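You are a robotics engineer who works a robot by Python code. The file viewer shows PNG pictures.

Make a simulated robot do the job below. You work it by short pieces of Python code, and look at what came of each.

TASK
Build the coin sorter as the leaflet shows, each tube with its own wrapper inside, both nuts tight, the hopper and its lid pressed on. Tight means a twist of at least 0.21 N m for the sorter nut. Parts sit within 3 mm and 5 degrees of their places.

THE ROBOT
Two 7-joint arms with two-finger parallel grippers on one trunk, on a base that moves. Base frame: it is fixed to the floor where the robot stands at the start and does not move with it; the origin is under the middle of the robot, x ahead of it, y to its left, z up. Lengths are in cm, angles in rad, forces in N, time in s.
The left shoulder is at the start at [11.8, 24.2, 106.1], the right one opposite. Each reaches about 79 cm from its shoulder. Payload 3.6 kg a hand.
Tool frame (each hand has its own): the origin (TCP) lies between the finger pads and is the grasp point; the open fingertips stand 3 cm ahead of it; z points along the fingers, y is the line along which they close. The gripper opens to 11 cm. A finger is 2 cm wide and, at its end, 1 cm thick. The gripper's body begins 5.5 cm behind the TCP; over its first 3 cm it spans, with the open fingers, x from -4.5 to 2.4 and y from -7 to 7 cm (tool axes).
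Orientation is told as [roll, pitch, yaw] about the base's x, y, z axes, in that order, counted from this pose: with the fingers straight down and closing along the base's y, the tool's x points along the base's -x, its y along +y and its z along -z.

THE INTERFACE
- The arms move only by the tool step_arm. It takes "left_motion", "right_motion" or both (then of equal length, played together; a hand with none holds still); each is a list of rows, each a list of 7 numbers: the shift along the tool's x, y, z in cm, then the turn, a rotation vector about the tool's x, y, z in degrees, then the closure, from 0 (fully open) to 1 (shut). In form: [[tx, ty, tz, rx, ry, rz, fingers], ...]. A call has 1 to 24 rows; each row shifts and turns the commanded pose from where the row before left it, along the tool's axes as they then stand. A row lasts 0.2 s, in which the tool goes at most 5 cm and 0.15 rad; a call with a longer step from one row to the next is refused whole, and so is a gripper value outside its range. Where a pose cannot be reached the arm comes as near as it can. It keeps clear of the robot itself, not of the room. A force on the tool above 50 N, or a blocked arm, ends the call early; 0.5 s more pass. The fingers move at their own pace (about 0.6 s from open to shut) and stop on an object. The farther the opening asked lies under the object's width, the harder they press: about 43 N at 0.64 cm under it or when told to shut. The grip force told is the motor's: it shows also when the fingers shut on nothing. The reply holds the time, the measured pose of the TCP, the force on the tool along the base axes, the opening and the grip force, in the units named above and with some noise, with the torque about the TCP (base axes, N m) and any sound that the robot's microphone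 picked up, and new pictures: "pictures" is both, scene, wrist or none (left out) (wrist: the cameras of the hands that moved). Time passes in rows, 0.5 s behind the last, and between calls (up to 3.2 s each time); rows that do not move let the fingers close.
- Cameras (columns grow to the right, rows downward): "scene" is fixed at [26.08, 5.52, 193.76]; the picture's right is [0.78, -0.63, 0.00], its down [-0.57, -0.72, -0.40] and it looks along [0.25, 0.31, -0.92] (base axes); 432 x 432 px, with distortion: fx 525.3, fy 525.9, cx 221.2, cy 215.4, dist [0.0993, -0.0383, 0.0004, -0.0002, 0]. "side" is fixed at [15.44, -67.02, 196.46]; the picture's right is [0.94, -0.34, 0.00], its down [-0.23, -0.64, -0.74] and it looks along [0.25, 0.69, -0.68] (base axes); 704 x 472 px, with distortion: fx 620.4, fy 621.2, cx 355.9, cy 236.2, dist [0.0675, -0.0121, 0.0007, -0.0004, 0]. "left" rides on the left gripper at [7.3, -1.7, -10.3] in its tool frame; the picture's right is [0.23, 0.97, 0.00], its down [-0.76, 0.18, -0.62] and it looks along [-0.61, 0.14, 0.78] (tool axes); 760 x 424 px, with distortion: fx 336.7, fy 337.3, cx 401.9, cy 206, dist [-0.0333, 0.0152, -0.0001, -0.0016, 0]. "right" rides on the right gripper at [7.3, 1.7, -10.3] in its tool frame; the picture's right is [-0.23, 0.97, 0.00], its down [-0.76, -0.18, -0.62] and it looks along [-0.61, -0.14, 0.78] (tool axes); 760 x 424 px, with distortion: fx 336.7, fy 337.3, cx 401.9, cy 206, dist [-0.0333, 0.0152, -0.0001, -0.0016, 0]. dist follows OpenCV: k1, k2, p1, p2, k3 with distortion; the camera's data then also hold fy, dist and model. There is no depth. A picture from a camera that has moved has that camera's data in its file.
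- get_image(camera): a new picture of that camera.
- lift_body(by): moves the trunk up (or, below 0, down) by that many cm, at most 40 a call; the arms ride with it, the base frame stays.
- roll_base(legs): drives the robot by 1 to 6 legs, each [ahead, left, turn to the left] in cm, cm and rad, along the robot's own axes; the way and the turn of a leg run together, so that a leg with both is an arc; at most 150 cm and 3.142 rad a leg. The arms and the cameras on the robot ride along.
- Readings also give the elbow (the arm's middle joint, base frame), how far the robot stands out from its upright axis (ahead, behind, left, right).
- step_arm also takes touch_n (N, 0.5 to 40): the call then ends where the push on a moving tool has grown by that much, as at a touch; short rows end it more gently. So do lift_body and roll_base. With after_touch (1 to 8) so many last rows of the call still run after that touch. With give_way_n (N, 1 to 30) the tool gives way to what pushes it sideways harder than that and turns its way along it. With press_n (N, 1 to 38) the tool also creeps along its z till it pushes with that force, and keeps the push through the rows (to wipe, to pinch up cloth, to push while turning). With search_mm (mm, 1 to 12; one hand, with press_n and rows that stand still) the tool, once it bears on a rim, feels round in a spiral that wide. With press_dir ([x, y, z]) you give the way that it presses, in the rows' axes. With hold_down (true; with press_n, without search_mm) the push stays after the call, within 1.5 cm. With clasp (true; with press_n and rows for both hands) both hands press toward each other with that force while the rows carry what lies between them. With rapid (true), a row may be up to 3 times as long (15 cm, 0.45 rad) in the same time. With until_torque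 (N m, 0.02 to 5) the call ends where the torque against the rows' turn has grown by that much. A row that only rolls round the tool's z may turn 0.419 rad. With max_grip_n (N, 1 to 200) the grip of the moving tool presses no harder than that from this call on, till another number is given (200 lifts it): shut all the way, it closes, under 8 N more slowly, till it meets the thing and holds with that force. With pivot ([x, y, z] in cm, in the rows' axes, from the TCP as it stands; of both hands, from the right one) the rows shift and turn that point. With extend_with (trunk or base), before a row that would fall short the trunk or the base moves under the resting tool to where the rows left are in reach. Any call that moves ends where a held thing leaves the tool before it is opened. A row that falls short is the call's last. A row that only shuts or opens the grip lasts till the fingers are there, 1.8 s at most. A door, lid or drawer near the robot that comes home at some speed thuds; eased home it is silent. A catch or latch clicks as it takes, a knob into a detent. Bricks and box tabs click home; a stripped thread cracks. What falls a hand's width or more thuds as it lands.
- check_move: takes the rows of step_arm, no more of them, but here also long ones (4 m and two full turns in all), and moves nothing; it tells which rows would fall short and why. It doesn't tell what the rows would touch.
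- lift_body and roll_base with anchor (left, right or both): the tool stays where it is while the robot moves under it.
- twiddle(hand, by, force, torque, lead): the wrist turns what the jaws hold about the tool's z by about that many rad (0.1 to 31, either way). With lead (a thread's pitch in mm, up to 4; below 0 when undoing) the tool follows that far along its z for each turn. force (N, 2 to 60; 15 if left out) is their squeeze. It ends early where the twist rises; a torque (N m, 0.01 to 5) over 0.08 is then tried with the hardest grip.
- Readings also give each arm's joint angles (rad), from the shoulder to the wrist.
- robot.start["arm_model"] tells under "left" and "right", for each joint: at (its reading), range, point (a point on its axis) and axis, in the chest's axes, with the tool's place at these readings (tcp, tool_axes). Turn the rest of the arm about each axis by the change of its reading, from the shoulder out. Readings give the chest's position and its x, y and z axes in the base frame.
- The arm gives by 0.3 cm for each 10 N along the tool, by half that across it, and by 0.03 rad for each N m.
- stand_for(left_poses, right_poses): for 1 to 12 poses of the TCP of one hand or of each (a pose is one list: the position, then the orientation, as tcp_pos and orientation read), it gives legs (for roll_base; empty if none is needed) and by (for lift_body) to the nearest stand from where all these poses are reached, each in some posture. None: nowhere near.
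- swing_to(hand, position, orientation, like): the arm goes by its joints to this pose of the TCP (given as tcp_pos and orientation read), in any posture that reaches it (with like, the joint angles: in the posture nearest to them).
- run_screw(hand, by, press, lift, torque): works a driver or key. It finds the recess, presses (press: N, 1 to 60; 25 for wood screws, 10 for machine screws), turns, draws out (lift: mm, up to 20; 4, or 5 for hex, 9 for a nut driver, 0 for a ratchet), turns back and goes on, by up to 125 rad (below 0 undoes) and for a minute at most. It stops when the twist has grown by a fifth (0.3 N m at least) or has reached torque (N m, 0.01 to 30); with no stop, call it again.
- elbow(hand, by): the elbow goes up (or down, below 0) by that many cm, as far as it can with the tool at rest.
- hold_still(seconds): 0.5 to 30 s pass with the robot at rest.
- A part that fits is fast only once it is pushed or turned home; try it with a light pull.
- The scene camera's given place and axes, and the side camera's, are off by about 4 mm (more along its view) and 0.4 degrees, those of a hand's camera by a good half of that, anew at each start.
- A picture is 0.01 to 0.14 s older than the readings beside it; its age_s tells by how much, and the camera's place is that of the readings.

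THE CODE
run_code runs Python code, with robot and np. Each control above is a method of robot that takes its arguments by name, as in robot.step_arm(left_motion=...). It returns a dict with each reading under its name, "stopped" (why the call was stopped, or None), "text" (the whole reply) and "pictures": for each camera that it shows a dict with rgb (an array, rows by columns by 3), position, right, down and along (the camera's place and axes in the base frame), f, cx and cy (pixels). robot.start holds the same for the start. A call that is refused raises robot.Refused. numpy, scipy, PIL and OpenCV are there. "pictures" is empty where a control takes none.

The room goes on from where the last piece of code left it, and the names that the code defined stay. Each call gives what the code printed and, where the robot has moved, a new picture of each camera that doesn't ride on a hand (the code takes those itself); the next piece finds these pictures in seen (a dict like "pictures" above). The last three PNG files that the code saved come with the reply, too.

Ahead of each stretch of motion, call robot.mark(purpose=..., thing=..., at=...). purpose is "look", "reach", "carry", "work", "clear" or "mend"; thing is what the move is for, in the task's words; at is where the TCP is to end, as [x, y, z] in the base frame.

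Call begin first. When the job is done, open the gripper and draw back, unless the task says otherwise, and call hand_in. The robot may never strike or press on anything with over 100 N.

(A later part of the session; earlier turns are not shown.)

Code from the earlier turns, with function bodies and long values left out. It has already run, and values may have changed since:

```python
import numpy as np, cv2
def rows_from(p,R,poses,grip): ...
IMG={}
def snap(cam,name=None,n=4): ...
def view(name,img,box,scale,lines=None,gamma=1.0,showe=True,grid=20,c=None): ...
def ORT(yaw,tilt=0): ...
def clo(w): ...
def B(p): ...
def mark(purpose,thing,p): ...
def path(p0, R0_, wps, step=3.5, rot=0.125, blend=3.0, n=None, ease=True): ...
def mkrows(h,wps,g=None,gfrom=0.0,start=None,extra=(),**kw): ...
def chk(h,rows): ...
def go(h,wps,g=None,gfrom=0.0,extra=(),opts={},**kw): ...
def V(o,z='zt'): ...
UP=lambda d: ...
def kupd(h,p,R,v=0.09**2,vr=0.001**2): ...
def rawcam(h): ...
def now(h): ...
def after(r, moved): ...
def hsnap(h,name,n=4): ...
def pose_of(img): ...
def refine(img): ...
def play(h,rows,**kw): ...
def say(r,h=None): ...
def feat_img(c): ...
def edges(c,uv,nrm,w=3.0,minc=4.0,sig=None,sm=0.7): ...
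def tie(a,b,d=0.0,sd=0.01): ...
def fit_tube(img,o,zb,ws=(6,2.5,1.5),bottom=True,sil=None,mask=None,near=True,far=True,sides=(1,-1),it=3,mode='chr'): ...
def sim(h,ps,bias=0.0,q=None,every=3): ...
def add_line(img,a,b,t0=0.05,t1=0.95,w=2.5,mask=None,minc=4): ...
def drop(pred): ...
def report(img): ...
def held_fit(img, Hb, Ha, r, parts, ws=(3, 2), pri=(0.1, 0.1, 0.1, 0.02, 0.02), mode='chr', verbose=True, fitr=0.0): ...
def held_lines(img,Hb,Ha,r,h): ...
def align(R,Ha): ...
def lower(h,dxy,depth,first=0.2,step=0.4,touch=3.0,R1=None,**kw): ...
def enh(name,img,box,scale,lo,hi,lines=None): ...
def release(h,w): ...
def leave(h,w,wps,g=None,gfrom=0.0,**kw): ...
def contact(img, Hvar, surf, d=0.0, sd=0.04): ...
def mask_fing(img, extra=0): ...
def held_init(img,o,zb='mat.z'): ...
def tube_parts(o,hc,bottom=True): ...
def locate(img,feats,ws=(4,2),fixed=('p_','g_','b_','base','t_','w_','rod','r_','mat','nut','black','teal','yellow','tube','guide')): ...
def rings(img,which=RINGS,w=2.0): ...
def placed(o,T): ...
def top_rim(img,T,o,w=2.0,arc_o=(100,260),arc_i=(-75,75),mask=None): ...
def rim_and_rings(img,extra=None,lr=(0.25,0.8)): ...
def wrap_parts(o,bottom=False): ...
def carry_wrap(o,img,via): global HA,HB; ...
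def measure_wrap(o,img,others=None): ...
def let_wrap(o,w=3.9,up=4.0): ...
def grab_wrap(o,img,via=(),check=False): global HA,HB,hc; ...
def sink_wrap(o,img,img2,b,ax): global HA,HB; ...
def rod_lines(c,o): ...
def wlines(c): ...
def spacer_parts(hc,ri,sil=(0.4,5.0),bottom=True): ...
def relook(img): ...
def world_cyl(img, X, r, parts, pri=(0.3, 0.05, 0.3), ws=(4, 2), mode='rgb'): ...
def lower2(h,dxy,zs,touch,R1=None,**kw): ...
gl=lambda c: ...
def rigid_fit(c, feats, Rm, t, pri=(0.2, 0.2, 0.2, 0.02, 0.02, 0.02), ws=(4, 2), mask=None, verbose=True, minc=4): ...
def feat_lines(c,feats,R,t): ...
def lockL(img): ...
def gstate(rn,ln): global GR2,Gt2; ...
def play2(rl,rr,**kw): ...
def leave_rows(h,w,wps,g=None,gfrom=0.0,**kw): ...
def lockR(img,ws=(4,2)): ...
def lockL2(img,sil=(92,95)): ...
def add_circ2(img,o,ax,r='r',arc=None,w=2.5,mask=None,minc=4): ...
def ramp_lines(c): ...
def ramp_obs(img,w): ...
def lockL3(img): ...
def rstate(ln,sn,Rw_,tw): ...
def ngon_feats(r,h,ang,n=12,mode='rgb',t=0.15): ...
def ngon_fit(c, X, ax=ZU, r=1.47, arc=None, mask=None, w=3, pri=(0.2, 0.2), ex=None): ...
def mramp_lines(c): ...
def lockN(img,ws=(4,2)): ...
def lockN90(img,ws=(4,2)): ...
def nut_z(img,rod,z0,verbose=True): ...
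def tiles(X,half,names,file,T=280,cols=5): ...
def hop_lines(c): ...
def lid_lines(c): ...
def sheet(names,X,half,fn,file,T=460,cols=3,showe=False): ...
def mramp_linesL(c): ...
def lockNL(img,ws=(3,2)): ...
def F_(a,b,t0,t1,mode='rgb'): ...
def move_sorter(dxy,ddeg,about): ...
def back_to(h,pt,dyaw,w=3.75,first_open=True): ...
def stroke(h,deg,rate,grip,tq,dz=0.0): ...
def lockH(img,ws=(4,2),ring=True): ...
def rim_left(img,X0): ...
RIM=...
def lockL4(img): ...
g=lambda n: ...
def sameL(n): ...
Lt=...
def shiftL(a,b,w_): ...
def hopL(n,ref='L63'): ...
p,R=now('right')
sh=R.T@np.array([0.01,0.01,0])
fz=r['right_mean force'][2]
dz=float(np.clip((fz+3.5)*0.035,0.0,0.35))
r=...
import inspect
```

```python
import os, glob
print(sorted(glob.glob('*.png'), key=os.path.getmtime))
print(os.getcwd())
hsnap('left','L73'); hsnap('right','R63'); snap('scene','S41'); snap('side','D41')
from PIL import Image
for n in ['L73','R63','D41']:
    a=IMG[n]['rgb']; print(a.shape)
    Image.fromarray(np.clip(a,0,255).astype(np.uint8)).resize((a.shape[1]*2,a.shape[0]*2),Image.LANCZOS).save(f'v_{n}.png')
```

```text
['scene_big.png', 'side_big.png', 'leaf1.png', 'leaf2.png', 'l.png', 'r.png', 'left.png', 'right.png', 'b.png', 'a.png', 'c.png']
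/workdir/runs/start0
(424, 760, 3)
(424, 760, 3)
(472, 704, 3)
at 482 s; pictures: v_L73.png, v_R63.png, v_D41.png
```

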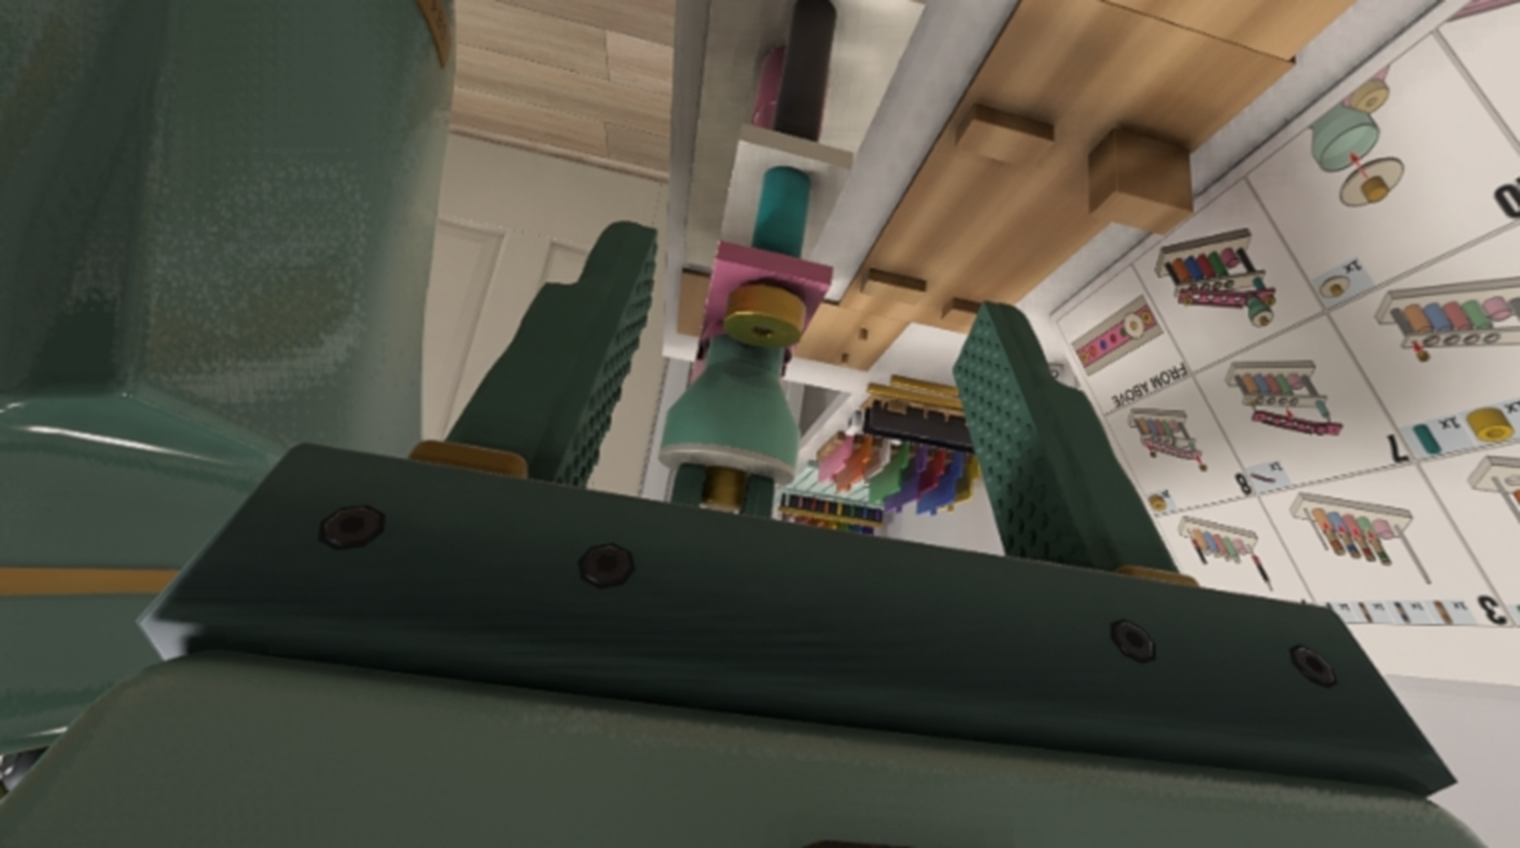

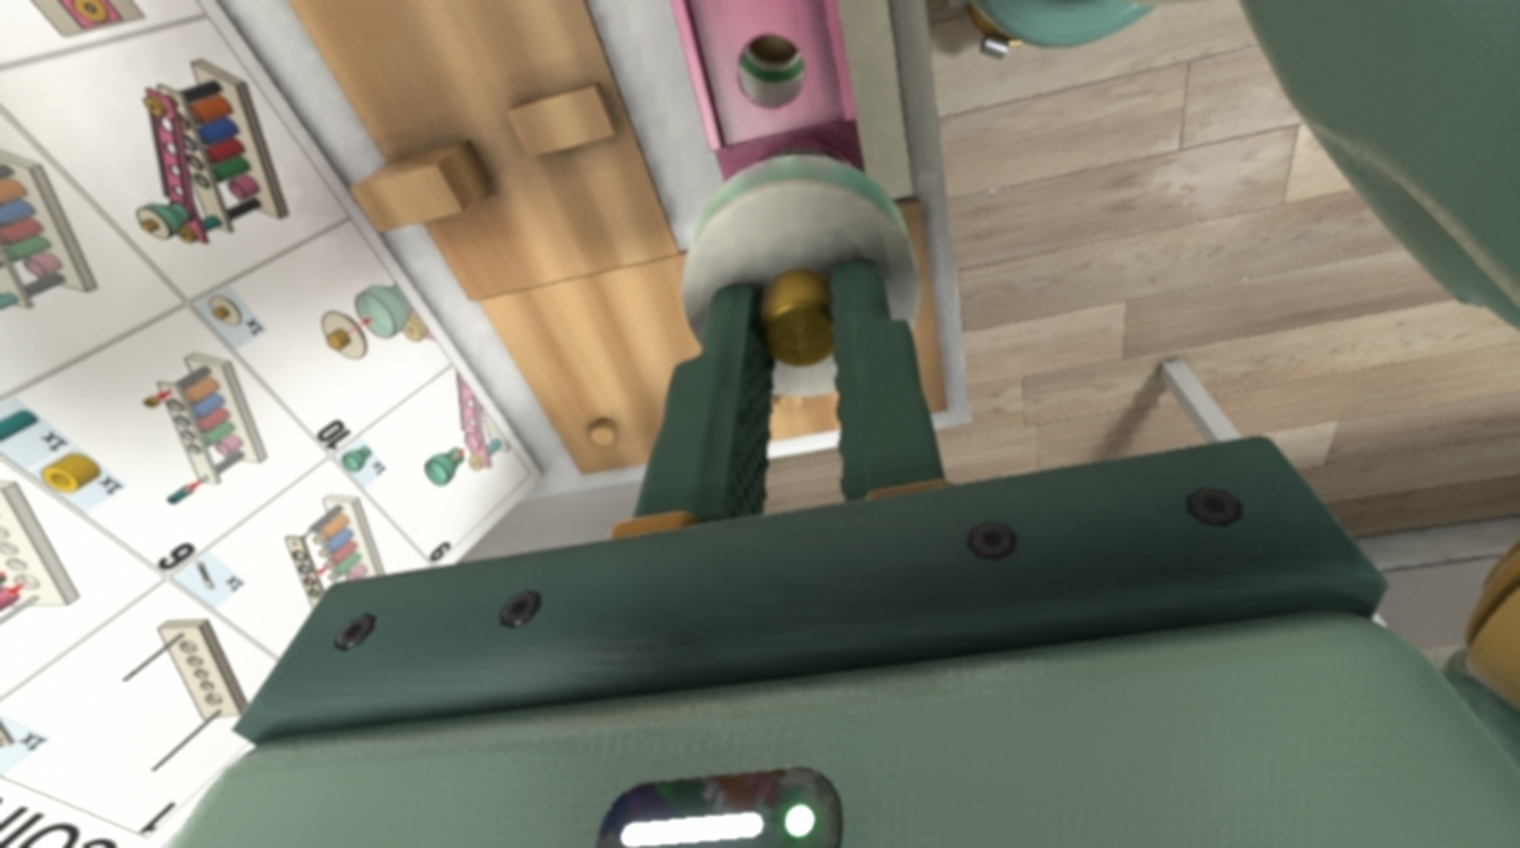

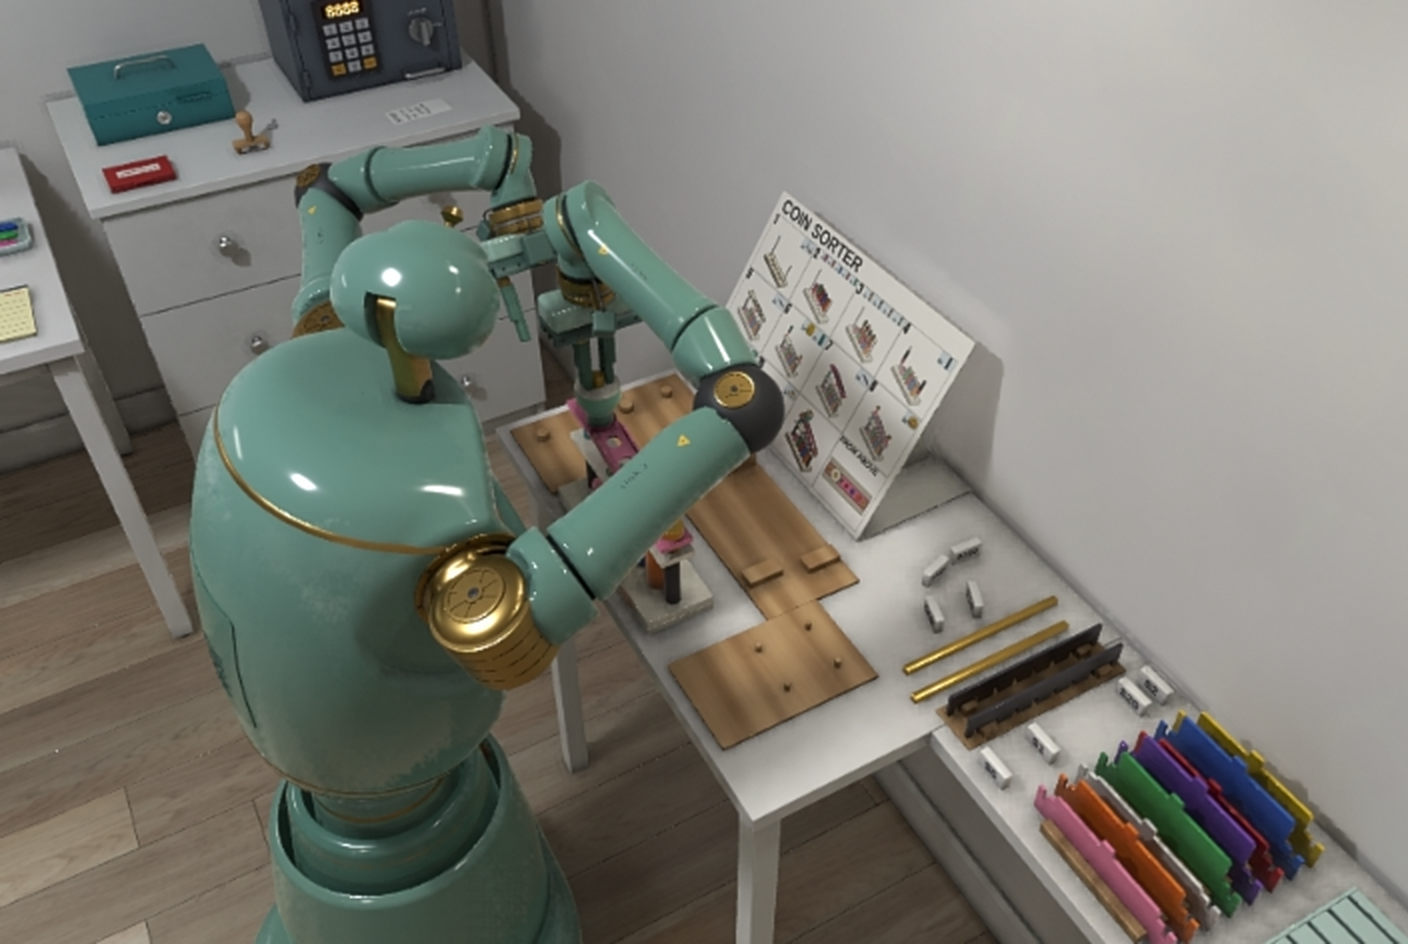

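```python
p,R=now('right')
mark('mend','hopper',p+[0,0,4.0])
r=lower2('right',(0,0),[-0.15,-0.3,-0.6,-1.0,-1.5,-2.0,-2.5,-3.0,-3.5,-4.0],3.0)
print(r['text'])
hsnap('left','L74'); hsnap('right','R64')
from PIL import Image
def crop(n,box,s,f):
    a=np.clip(IMG[n]['rgb'],0,255).astype(np.uint8); im=Image.fromarray(a).crop(box); im.resize((im.width*s,im.height*s),Image.BICUBIC).save(f)
crop('L74',(300,100,460,270),6,'a.png'); crop('R64',(310,0,490,210),5,'b.png')
```

```text
right t 483.9 T [  0.28   7.73 109.7 ] rpy [-1.000e-02  5.000e-02  9.004e+01] F [-0.7, 0.5, -0.6] M [0.0, -0.01, 0.02] w 1.63 g 31.4 elb [  2. -20. 120.] q [2.28, -0.07, -1.25, 1.56, -1.98, 2.32, 2.47] inn [-0.02 -0.12 -0.04]
went [-0.01 -0.05  3.98]
clock: 483.9
left_tcp_pos: [40.39, 63.35, 103.97]
left_orientation: [0.005, -0.588, -1.391]
left_wrist_force: [0.0, -1.0, 0.5]
left_moment: [0.0, 0.02, -0.02]
left_gripper_width: 7.0
left_grip_force: 0.0
left_joint angles: [2.128, 1.4, -1.337, 2.286, 2.784, -1.695, -0.038]
left_elbow: [17.9, 91.22, 109.2]
right_tcp_pos: [42.5, 48.1, 109.58]
right_orientation: [0.0, 0.001, 1.731]
right_wrist_force: [-0.7, 0.5, -0.6]
right_moment: [0.0, -0.01, 0.02]
right_gripper_width: 1.63
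right_grip_force: 31.4
right_joint angles: [2.281, -0.072, -1.255, 1.557, -1.983, 2.323, 2.468]
right_elbow: [49.04, 21.19, 119.83]
right joints allow a turn about the tool's z of: [0.873, -5.411]
trunk travel left (down, up): [-18.1, 58.2]
robot x, y, heading: [6.87, 34.26, 0.157]
stands out: [46.4, 31.0, 61.2, 29.9]
chest position: [16.91, 35.89, 106.71]
chest axes: [[0.9501, 0.1471, -0.275], [-0.153, 0.9882, -0.0002], [0.2717, 0.0423, 0.9615]]
at 484 s; pictures: scene, side, a.png, b.png
```

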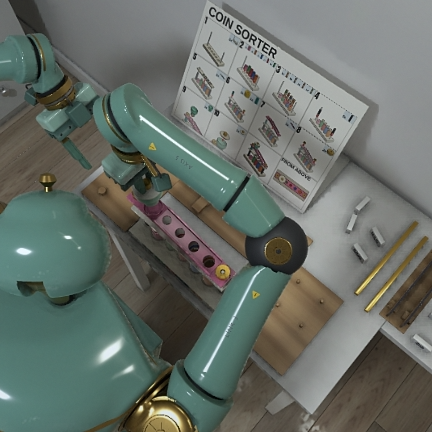

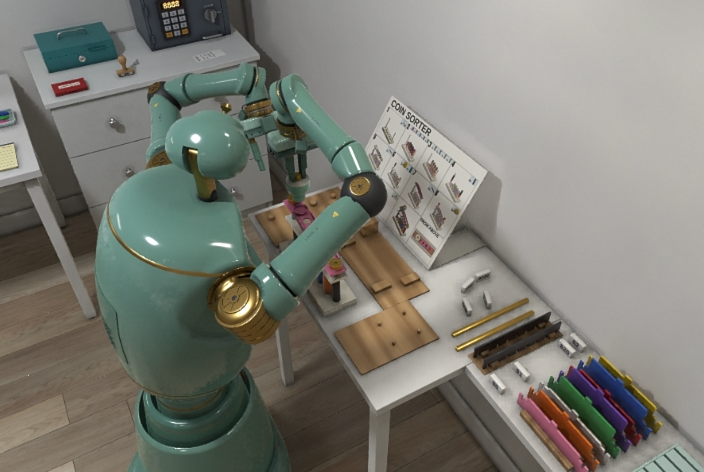

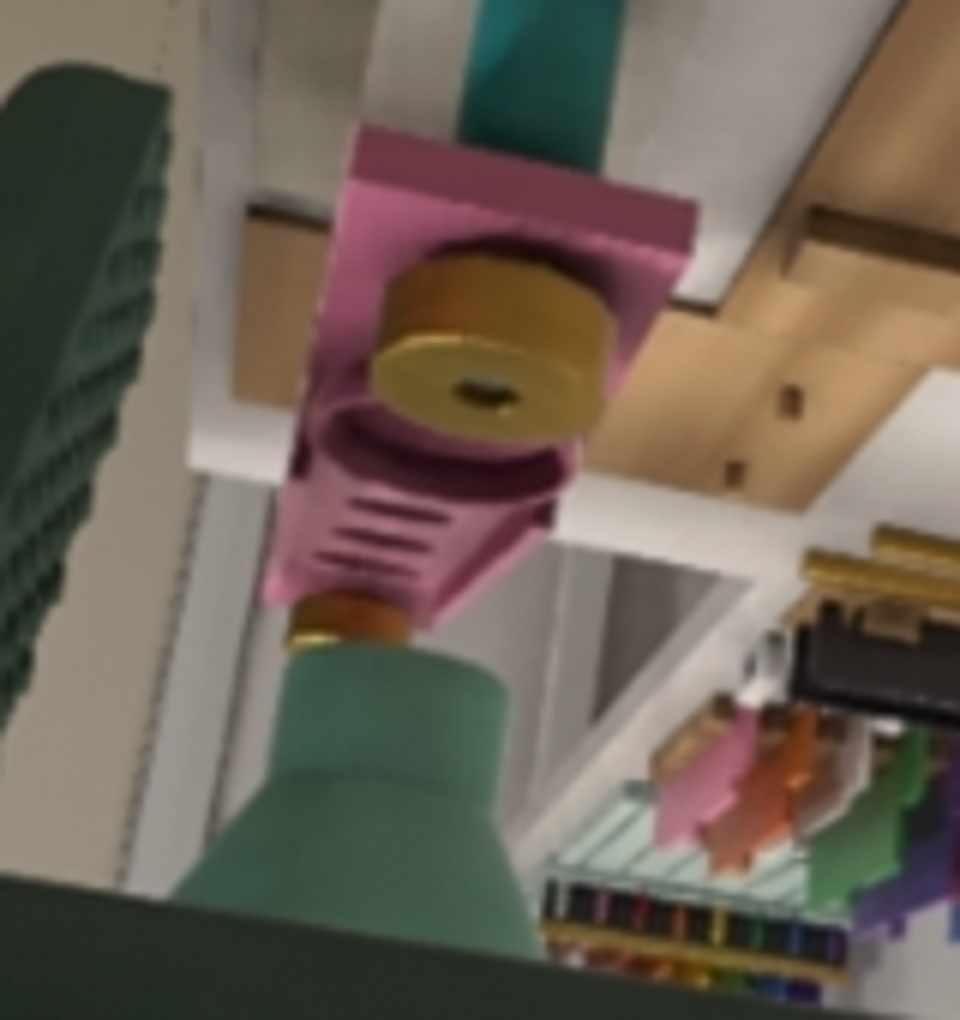

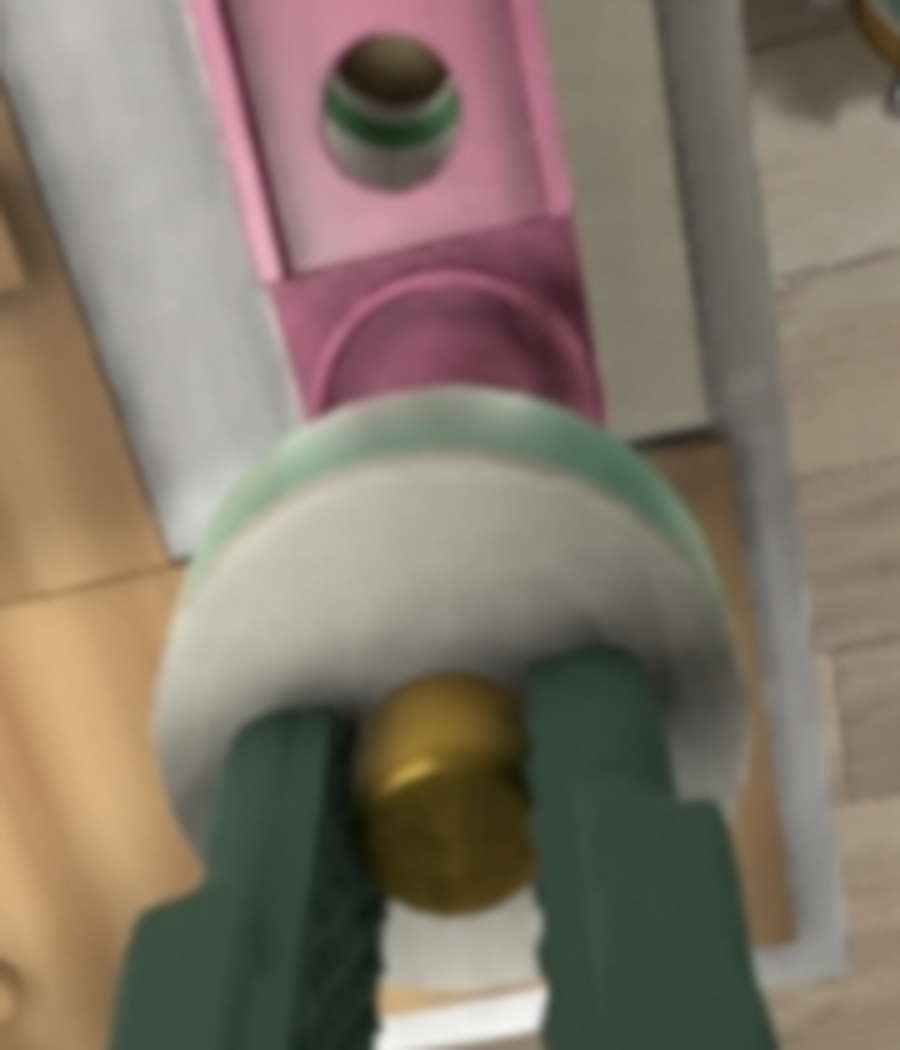

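```python
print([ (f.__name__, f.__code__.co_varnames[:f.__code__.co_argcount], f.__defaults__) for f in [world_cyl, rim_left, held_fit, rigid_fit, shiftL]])
sameL('L74'); 
print(shiftL('L63','L74',(slice(115,150),slice(350,420))))
pp,RR=lockH('R64'); print('tcp by cam',pp,'lid centre',pp+RR@Lt,'RIM',RIM,'axis',RR[:,2], 'reading',now('right')[0])
pp,RR=lockH('R63'); print('R63 tcp by cam',pp,'lid centre',pp+RR@Lt,'axis',RR[:,2])
print('lid shift in hand R63->R64', shiftL('R63','R64',(slice(85,130),slice(360,440))))
```

```text
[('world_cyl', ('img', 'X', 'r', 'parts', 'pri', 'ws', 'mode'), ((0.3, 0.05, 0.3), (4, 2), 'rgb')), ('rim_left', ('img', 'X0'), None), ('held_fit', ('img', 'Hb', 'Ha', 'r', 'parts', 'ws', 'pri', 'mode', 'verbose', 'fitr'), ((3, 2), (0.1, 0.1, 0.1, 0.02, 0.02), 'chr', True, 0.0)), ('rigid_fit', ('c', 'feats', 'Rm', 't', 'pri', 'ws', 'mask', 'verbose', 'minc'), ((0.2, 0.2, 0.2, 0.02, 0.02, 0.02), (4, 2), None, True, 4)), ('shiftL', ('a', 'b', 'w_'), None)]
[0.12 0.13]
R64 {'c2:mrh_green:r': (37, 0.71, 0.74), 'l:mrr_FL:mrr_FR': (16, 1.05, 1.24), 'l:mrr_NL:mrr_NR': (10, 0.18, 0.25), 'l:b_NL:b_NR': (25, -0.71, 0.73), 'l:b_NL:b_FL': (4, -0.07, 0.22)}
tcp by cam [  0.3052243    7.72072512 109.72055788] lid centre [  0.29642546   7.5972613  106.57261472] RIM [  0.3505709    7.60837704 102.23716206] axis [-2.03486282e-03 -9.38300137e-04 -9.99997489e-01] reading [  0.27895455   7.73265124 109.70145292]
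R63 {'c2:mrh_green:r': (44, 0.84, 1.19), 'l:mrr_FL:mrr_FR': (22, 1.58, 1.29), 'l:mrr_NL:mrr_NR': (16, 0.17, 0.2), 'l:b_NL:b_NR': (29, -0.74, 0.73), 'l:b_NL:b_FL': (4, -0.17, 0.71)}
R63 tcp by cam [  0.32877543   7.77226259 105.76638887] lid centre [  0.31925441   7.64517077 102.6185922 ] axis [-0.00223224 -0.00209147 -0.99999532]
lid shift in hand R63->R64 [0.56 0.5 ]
at 484 s; pictures: none, as the robot has not moved
```

```python
out=world_cyl('L74',np.array([0.22,7.62,100.6]),1.56,[('sil',0.2,1.3,(1,-1))],pri=(0.3,0.01,0.01)); print(out)
out=world_cyl('L63',np.array([0.22,7.62,96.5]),1.56,[('sil',1.5,1.9,(1,-1))],pri=(0.3,0.01,0.01)); print(out)
snap('scene','S42',8); snap('side','D42',8)
crop('S42',(110,150,190,240),10,'a.png'); crop('D42',(270,150,335,235),10,'b.png')
```

```text
(array([  0.12892836,   7.61996865, 100.6       ]), np.float64(1.5489163568543323))
(array([ 0.23462771,  7.62008347, 96.5       ]), np.float64(1.6079567117478506))
at 484 s; pictures: a.png, b.png
```

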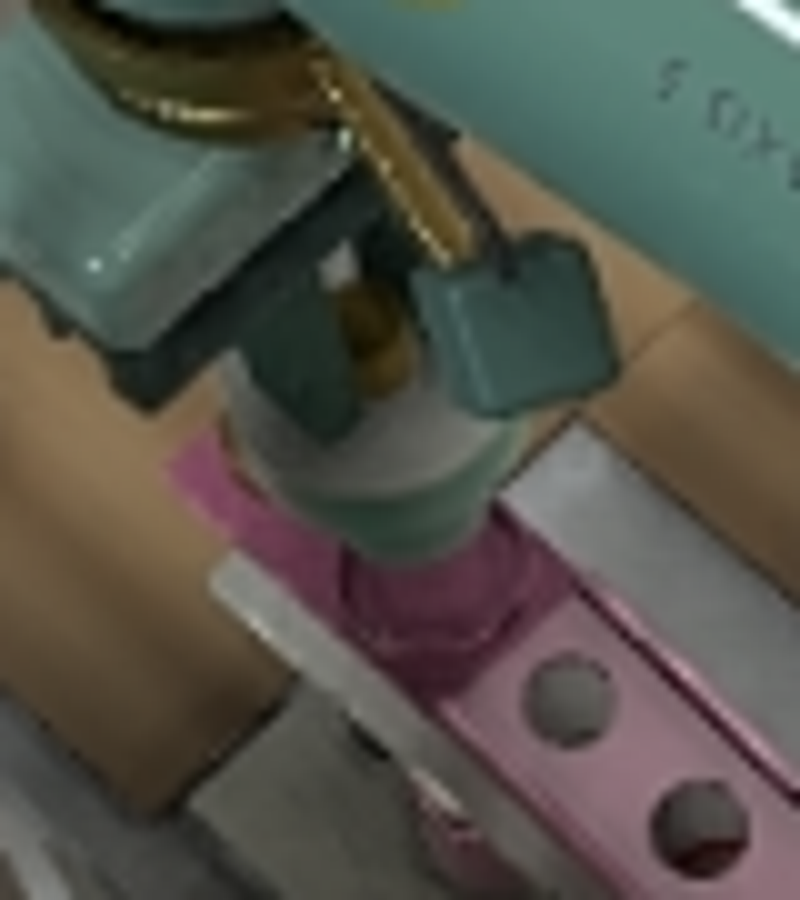

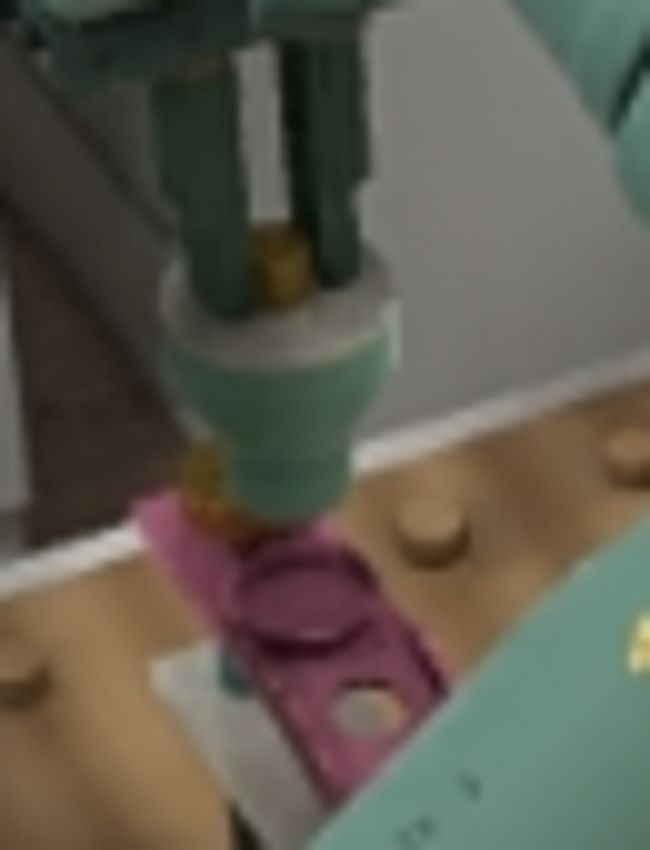

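```python
print([k for k in IMG if k[0]=='R'][-16:], [k for k in IMG if k[0]=='L'][-16:])
print({k:(v if not hasattr(v,'shape') or v.size<10 else v.shape) for k,v in IMG['R64'].items()})
names=[f'R{i}' for i in range(53,65)]
ims=[]
for n in names:
    a=np.clip(IMG[n]['rgb'],0,255).astype(np.uint8); im=Image.fromarray(a).crop((325,40,475,215)); im=im.resize((im.width*2+50,int(im.height*350/150)),Image.BICUBIC); ims.append(im)
W,H=ims[0].size
from PIL import ImageDraw
M=Image.new('RGB',(W*4,H*3))
for i,im in enumerate(ims):
    ImageDraw.Draw(im).text((3,3),names[i],fill=(255,0,0)); M.paste(im,((i%4)*W,(i//4)*H))
M.save('a.png')
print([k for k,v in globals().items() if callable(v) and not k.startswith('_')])
```

```text
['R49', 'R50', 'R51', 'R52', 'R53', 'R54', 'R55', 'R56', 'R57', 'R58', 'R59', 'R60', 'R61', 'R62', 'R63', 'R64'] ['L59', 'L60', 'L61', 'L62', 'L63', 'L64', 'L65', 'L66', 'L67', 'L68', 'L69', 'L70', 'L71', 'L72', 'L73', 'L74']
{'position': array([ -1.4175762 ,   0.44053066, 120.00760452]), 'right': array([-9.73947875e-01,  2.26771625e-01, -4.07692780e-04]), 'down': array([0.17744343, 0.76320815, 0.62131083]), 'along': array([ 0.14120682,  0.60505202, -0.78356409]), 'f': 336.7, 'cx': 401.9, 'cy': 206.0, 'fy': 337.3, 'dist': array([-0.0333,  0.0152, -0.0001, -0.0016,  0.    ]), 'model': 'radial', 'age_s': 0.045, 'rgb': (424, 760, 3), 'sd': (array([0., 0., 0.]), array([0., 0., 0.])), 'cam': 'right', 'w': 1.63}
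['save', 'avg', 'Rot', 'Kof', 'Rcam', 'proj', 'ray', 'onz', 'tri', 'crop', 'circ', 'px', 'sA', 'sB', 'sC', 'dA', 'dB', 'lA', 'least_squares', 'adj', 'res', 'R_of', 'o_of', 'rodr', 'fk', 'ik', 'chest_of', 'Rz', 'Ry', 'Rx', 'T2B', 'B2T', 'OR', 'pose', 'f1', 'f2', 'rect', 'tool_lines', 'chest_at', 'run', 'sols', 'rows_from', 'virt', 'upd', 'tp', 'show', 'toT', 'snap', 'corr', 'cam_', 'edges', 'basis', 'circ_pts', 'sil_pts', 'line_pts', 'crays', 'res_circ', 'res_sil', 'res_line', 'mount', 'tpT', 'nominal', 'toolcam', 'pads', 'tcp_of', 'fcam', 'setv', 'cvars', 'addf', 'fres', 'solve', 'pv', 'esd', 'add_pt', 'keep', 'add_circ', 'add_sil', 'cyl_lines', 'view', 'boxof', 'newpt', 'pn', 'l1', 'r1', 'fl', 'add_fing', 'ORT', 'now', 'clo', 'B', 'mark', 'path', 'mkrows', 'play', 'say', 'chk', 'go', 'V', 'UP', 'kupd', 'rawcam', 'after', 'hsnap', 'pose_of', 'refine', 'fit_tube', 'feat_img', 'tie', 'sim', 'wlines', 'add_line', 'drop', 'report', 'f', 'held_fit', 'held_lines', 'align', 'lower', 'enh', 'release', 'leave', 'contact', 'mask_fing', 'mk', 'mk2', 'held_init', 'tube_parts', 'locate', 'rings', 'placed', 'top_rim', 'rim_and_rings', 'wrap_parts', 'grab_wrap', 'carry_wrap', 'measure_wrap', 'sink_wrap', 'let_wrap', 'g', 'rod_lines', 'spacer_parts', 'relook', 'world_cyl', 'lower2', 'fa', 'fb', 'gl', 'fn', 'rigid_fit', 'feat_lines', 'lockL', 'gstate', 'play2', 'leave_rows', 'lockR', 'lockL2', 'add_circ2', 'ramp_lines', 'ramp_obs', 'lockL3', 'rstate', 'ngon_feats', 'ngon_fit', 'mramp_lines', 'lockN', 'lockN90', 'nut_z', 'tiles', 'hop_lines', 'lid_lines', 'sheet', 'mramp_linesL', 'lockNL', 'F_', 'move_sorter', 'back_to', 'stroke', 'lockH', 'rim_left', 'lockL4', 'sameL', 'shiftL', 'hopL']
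at 484 s; pictures: a.png
```

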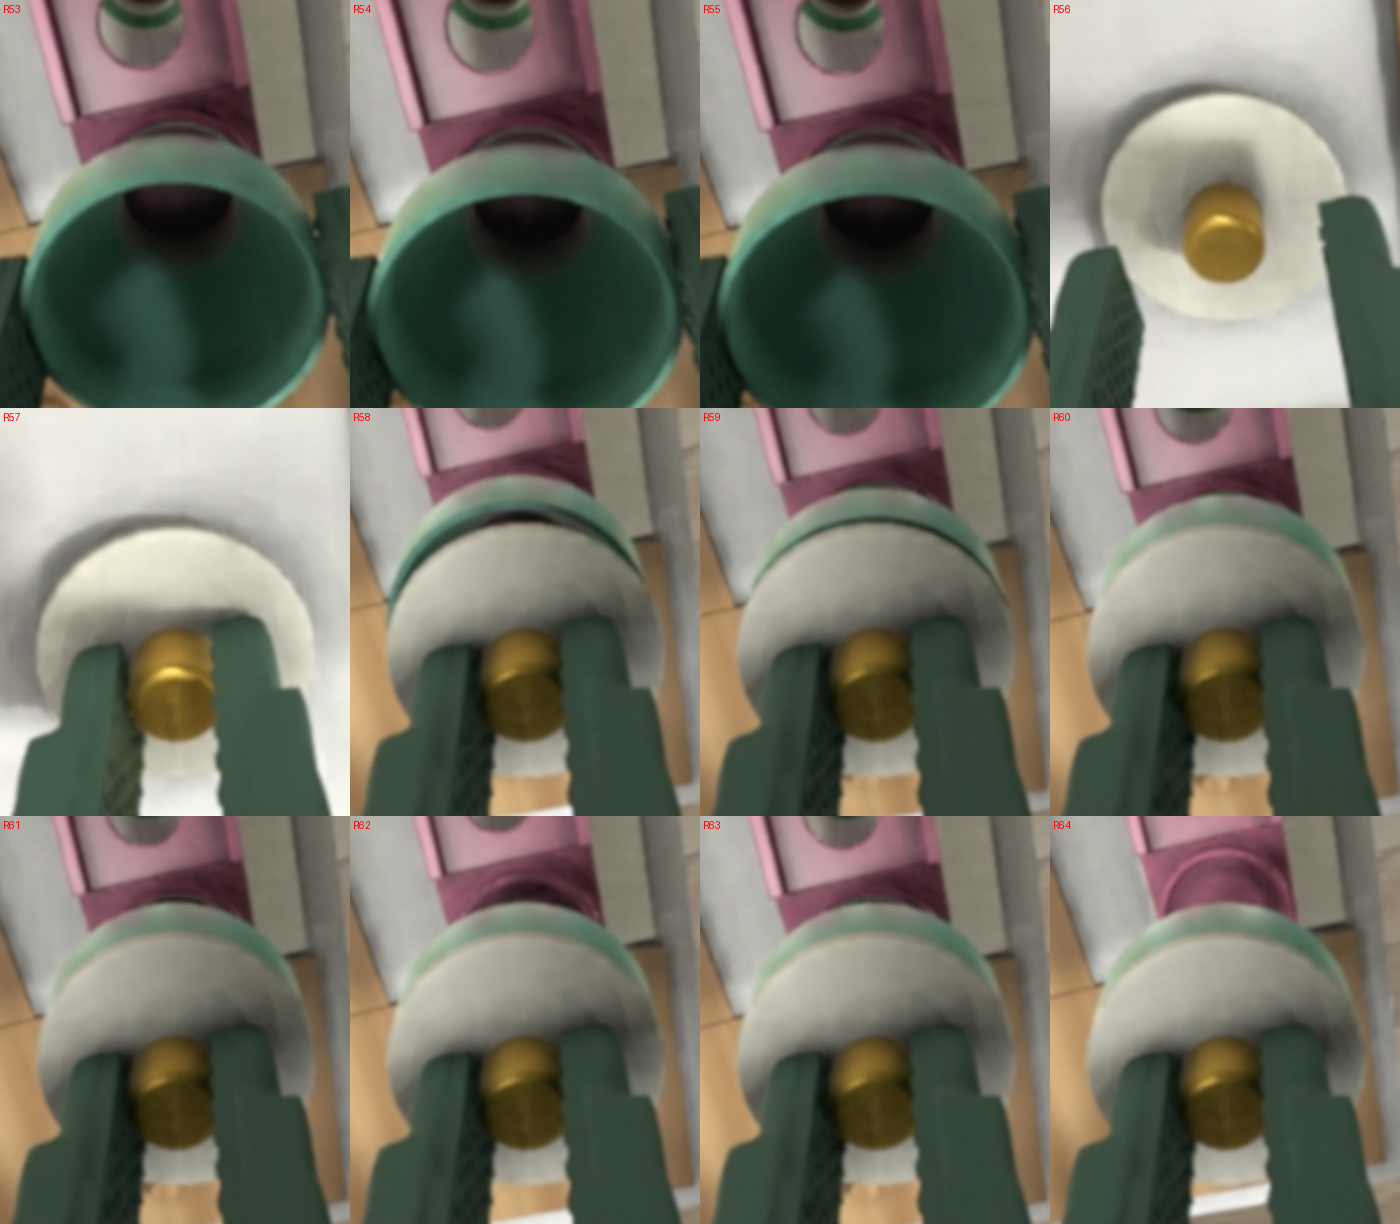

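```python
import matplotlib
```

```text
Traceback (most recent call last):
  File "code171", line 2, in <module>
    import matplotlib
ModuleNotFoundError: No module named 'matplotlib'
at 484 s; pictures: none, as the robot has not moved
```

```python
np.set_printoptions(linewidth=250,precision=2,suppress=True)
def prof(n,x0,x1,y0,y1): return IMG[n]['rgb'][y0:y1,x0:x1].astype(float).mean(1)
for n in ['R57','R58','R59','R60','R61','R62','R63','R64']:
    P=prof(n,397,403,70,97)
    print(n,'G-R',np.round(P[:,1]-P[:,0]).astype(int))
for n in ['R57','R58','R59','R60','R61','R62','R63','R64']:
    P=prof(n,397,403,84,97)
    print(n,'R',np.round(P[:,0]).astype(int))
def edge_y(n,x0,x1,y0,y1,w):
    P=prof(n,x0,x1,y0,y1)@np.array(w); d=np.abs(np.diff(P)); i=d.argmax(); lo=max(0,i-2); hi=min(len(d),i+3)
    return y0+0.5+(d[lo:hi]*np.arange(lo,hi)).sum()/d[lo:hi].sum()
for n in ['R57','R58','R59','R60','R61','R62','R63','R64']:
    print(n,'knob base %.2f'%edge_y(n,398,403,129,140,[0,0,1]),'knob top rear %.2f'%edge_y(n,398,404,177,188,[0,0,1]),'lid rear %.2f'%edge_y(n,398,406,193,203,[1,0,-1]))
```

```text
R57 G-R [-3 -3 -3 -2 -2 -2 -2 -2 -2 -2 -1 -1 -1  0  0  0  0 -1 -1 -2 -3 -3 -3 -3 -3 -3 -3]
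R58 G-R [-4  1  4  8 10 12 14 16 19 23 28 28 24 15  6 -1 -3 -4 -5 -5 -6 -6 -4 -3 -2 -2 -1]
R59 G-R [-31 -21 -10  -3   0   1   3   6   9  12  14  15  17  18  18  18  18  16  11   4  -2  -5  -4  -3  -2  -2  -2]
R60 G-R [-36 -38 -40 -36 -28 -16  -5   1   3   5   7   9  12  14  16  17  18  18  15   7  -1  -5  -5  -3  -2  -2  -2]
R61 G-R [-36 -31 -26 -20 -14  -8  -3   2   4   6   9  12  14  16  17  18  19  19  15   7   0  -5  -5  -3  -2  -2  -2]
R62 G-R [-20 -19 -19 -20 -20 -17 -10  -3   2   6   8  11  13  14  16  18  20  20  16   8   0  -4  -5  -3  -3  -2  -2]
R63 G-R [-39 -39 -36 -29 -18  -9  -2   0   2   4   7  10  12  14  16  18  19  19  15   7  -1  -5  -5  -4  -2  -2  -2]
R64 G-R [-53 -52 -52 -52 -50 -45 -34 -20  -8   0   4   6   8  10  12  14  16  17  13   6  -1  -5  -4  -3  -2  -2  -1]
R57 R [171 157 138 124 118 123 141 174 211 234 242 242 239]
R58 R [ 41  25  22  24  48  97 139 155 160 164 164 163 161]
R59 R [104  95  72  53  59  95 130 146 151 155 156 154 152]
R60 R [113 109 107 106 109 121 136 146 154 160 160 158 156]
R61 R [109 106 104 103 107 118 132 142 148 152 152 150 148]
R62 R [117 113 111 110 113 124 138 149 158 164 164 163 161]
R63 R [117 114 111 110 114 126 141 151 158 162 163 161 159]
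R64 R [120 117 115 113 117 128 143 155 166 173 175 174 172]
R57 knob base 133.49 knob top rear 182.54 lid rear 197.66
R58 knob base 133.62 knob top rear 182.60 lid rear 197.70
R59 knob base 133.62 knob top rear 182.59 lid rear 197.68
R60 knob base 133.61 knob top rear 182.60 lid rear 197.69
R61 knob base 133.62 knob top rear 182.60 lid rear 197.67
R62 knob base 133.61 knob top rear 182.60 lid rear 197.67
R63 knob base 133.63 knob top rear 182.62 lid rear 197.67
R64 knob base 133.65 knob top rear 182.64 lid rear 200.42
at 484 s; pictures: none, as the robot has not moved
```

```python
p,R=now('right')
mark('mend','hopper',p+[0.05,-0.02,-4.1])
r=lower2('right',(0.05,-0.02),[0.5,1.0,1.5,2.0,2.5,2.9,3.2,3.45,3.65,3.8,3.92,4.02,4.1,4.18,4.26,4.34,4.42,4.5,4.58],8.0)
print(r['stopped']); print([l for l in r['text'].split('\n') if 'heard' in l or 'sound' in l])
hsnap('left','L75'); hsnap('right','R65'); sameL('L75'); hopL('L75')
pp,RR=lockH('R65'); print('lid centre',pp+RR@Lt,'RIM',RIM)
```

```text
+ stopped in row 19 (right hand) the force on the tool changed by as much as was asked; the commanded pose now lies on the row's line, as far along as the tool got
   STOPPED stopped in row 19 (right hand): the force on the tool changed by as much as was asked; the commanded pose now lies on the row's line, as far along as the tool got
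right t 488.1 T [  0.29   7.77 105.62] rpy [ 0.04  0.02 90.  ] F [1.1, -0.7, 1.5] M [-0.02, 0.02, 0.0] w 1.63 g 31.5 elb [  4. -20. 117.] q [2.18, -0.06, -1.28, 1.64, -2.02, 2.26, 2.55] inn [-0.02 -0.12 -0.04]
went [ 0.01  0.03 -4.09]
stopped in row 19 (right hand): the force on the tool changed by as much as was asked; the commanded pose now lies on the row's line, as far along as the tool got
[]
L75 ramp [ 0.56 -0.02] cone L [0.42 0.82] lid vs L66 [1.33 0.22]
R65 {'c2:mrh_green:r': (40, 0.93, 1.14), 'l:mrr_FL:mrr_FR': (18, 0.57, 0.61), 'l:mrr_NL:mrr_NR': (16, 0.96, 0.92), 'l:b_NL:b_NR': (29, -0.33, 0.33), 'l:b_NL:b_FL': (4, 0.18, 0.7)}
lid centre [  0.41   7.57 102.52] RIM [  0.35   7.61 102.24]
at 488 s; pictures: scene, side
```

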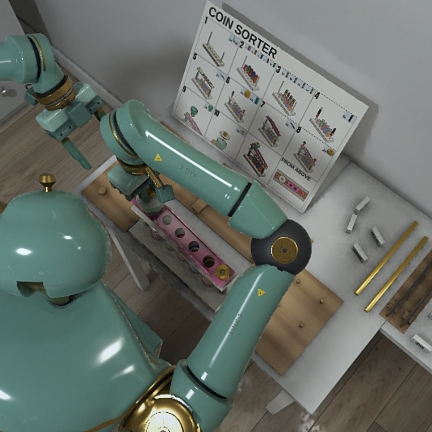

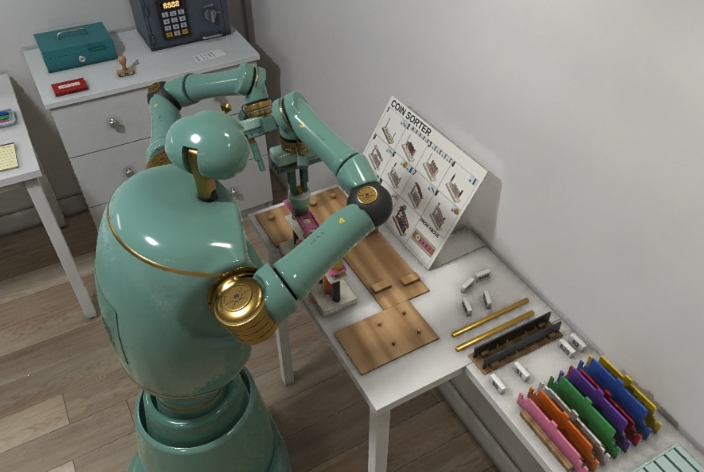

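```python
print(r['text'])
for i in range(57,76):
    n=f'L{i}'
    try:
        print(n,'ramp',shiftL('L63',n,(slice(115,150),slice(350,420))),'nut',shiftL('L63',n,(slice(140,168),slice(362,402))),'cone L',shiftL('L63',n,(slice(188,215),slice(326,350))),'foot',shiftL('L63',n,(slice(174,192),slice(348,372))), 'footR',shiftL('L63',n,(slice(178,200),slice(380,400))))
    except Exception as e: print(n,e)
names=['L59','L60','L61','L62','L63','L64','L65','L66','L67','L70','L72','L75']
ims=[]
for n in names:
    a=np.clip(IMG[n]['rgb'],0,255).astype(np.uint8); im=Image.fromarray(a).crop((322,150,412,250)); im=im.resize((im.width*4,im.height*4),Image.BICUBIC); ims.append(im)
W,H=ims[0].size
M=Image.new('RGB',(W*4,H*3))
for i,im in enumerate(ims):
    ImageDraw.Draw(im).text((3,3),names[i],fill=(255,0,0)); M.paste(im,((i%4)*W,(i//4)*H))
M.save('a.png')
```

```text
clock: 488.1
left_tcp_pos: [40.37, 63.34, 103.98]
left_orientation: [0.005, -0.588, -1.391]
left_wrist_force: [-0.6, -0.5, 0.1]
left_moment: [0.0, 0.0, 0.02]
left_gripper_width: 7.0
left_grip_force: 0.1
left_joint angles: [2.129, 1.4, -1.337, 2.286, 2.784, -1.695, -0.038]
left_elbow: [17.9, 91.22, 109.2]
right_tcp_pos: [42.58, 48.29, 105.67]
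right_orientation: [0.0, 0.001, 1.729]
right_wrist_force: [1.1, -0.7, 1.5]
right_moment: [-0.02, 0.02, 0.0]
right_gripper_width: 1.63
right_grip_force: 31.5
right_joint angles: [2.183, -0.063, -1.283, 1.644, -2.021, 2.258, 2.552]
right_elbow: [50.36, 21.55, 117.13]
right joints allow a turn about the tool's z of: [0.873, -5.585]
trunk travel left (down, up): [-18.1, 58.2]
robot x, y, heading: [6.87, 34.26, 0.157]
stands out: [47.5, 31.0, 61.2, 29.8]
chest position: [16.89, 35.88, 106.71]
chest axes: [[0.9502, 0.1471, -0.2749], [-0.1531, 0.9882, -0.0001], [0.2716, 0.0422, 0.9615]]
stopped in row 19 (right hand): the force on the tool changed by as much as was asked; the commanded pose now lies on the row's line, as far along as the tool got
L57 ramp [0.47 0.16] nut [ 0.39 -0.01] cone L [3.73 8.83] foot [0.72 1.88] footR [0.02 0.75]
L58 ramp [0.77 0.09] nut [ 0.54 -0.11] cone L [  7.86 -14.37] foot [0.19 0.89] footR [0.11 0.72]
L59 ramp [1.02 0.18] nut [ 0.9 -0.1] cone L [  8.14 -15.12] foot [0.95 0.54] footR [0.28 0.92]
L60 ramp [ 1.71 -0.13] nut [ 1.49 -0.44] cone L [  9.17 -15.28] foot [1.68 0.15] footR [0.99 0.58]
L61 ramp [ 0.9  -0.62] nut [ 0.83 -0.92] cone L [  9.01 -16.37] foot [0.42 0.06] footR [0.14 0.32]
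L62 ramp [ 0.29 -0.05] nut [ 0.22 -0.26] cone L [  8.66 -16.27] foot [-0.08  0.39] footR [-0.08  0.49]
L63 ramp [-0. -0.] nut [-0.  0.] cone L [-0.  0.] foot [-0.  0.] footR [-0.  0.]
L64 ramp [ 0.2  -0.01] nut [ 0.3  -0.14] cone L [ 0.13 -0.03] foot [0.12 0.46] footR [-0.07  0.77]
L65 ramp [0.16 0.21] nut [0.18 0.12] cone L [ 0.31 -0.03] foot [0.23 0.61] footR [-0.04  0.65]
L66 ramp [ 0.95 -0.16] nut [ 1.04 -0.29] cone L [ 0.49 -0.31] foot [0.86 0.07] footR [0.23 0.69]
L67 ramp [ 0.43 -0.14] nut [ 0.55 -0.25] cone L [0.58 0.53] foot [0.47 0.56] footR [0.07 0.32]
L68 ramp [ 0.43 -0.16] nut [ 0.56 -0.22] cone L [-0.03  1.92] foot [0.62 0.64] footR [-0.12  0.69]
L69 ramp [0.17 0.15] nut [0.21 0.08] cone L [-3.63 19.13] foot [-0.25  2.2 ] footR [-1.01  2.04]
L70 ramp [0.68 0.29] nut [0.62 0.18] cone L [ 0.18 -0.03] foot [0.23 0.51] footR [0.16 0.88]
L71 ramp [1.03 0.14] nut [ 1.04 -0.09] cone L [ 0.36 -0.09] foot [ 0.99 -0.02] footR [0.33 0.92]
L72 ramp [ 0.3  -0.17] nut [ 0.36 -0.33] cone L [-0.13  0.32] foot [0.07 0.35] footR [-0.28  0.86]
L73 ramp [ 0.31 -0.18] nut [ 0.35 -0.33] cone L [-0.09  0.28] foot [0.07 0.33] footR [-0.27  0.86]
L74 OpenCV(4.12.0) /io/opencv/modules/video/src/ecc.cpp:574: error: (-7:Iterations do not converge) NaN encountered. in function 'findTransformECC'

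L75 ramp [ 0.56 -0.02] nut [ 0.66 -0.1 ] cone L [0.42 0.82] foot [0.64 0.47] footR [0.16 0.31]
at 488 s; pictures: a.png
```

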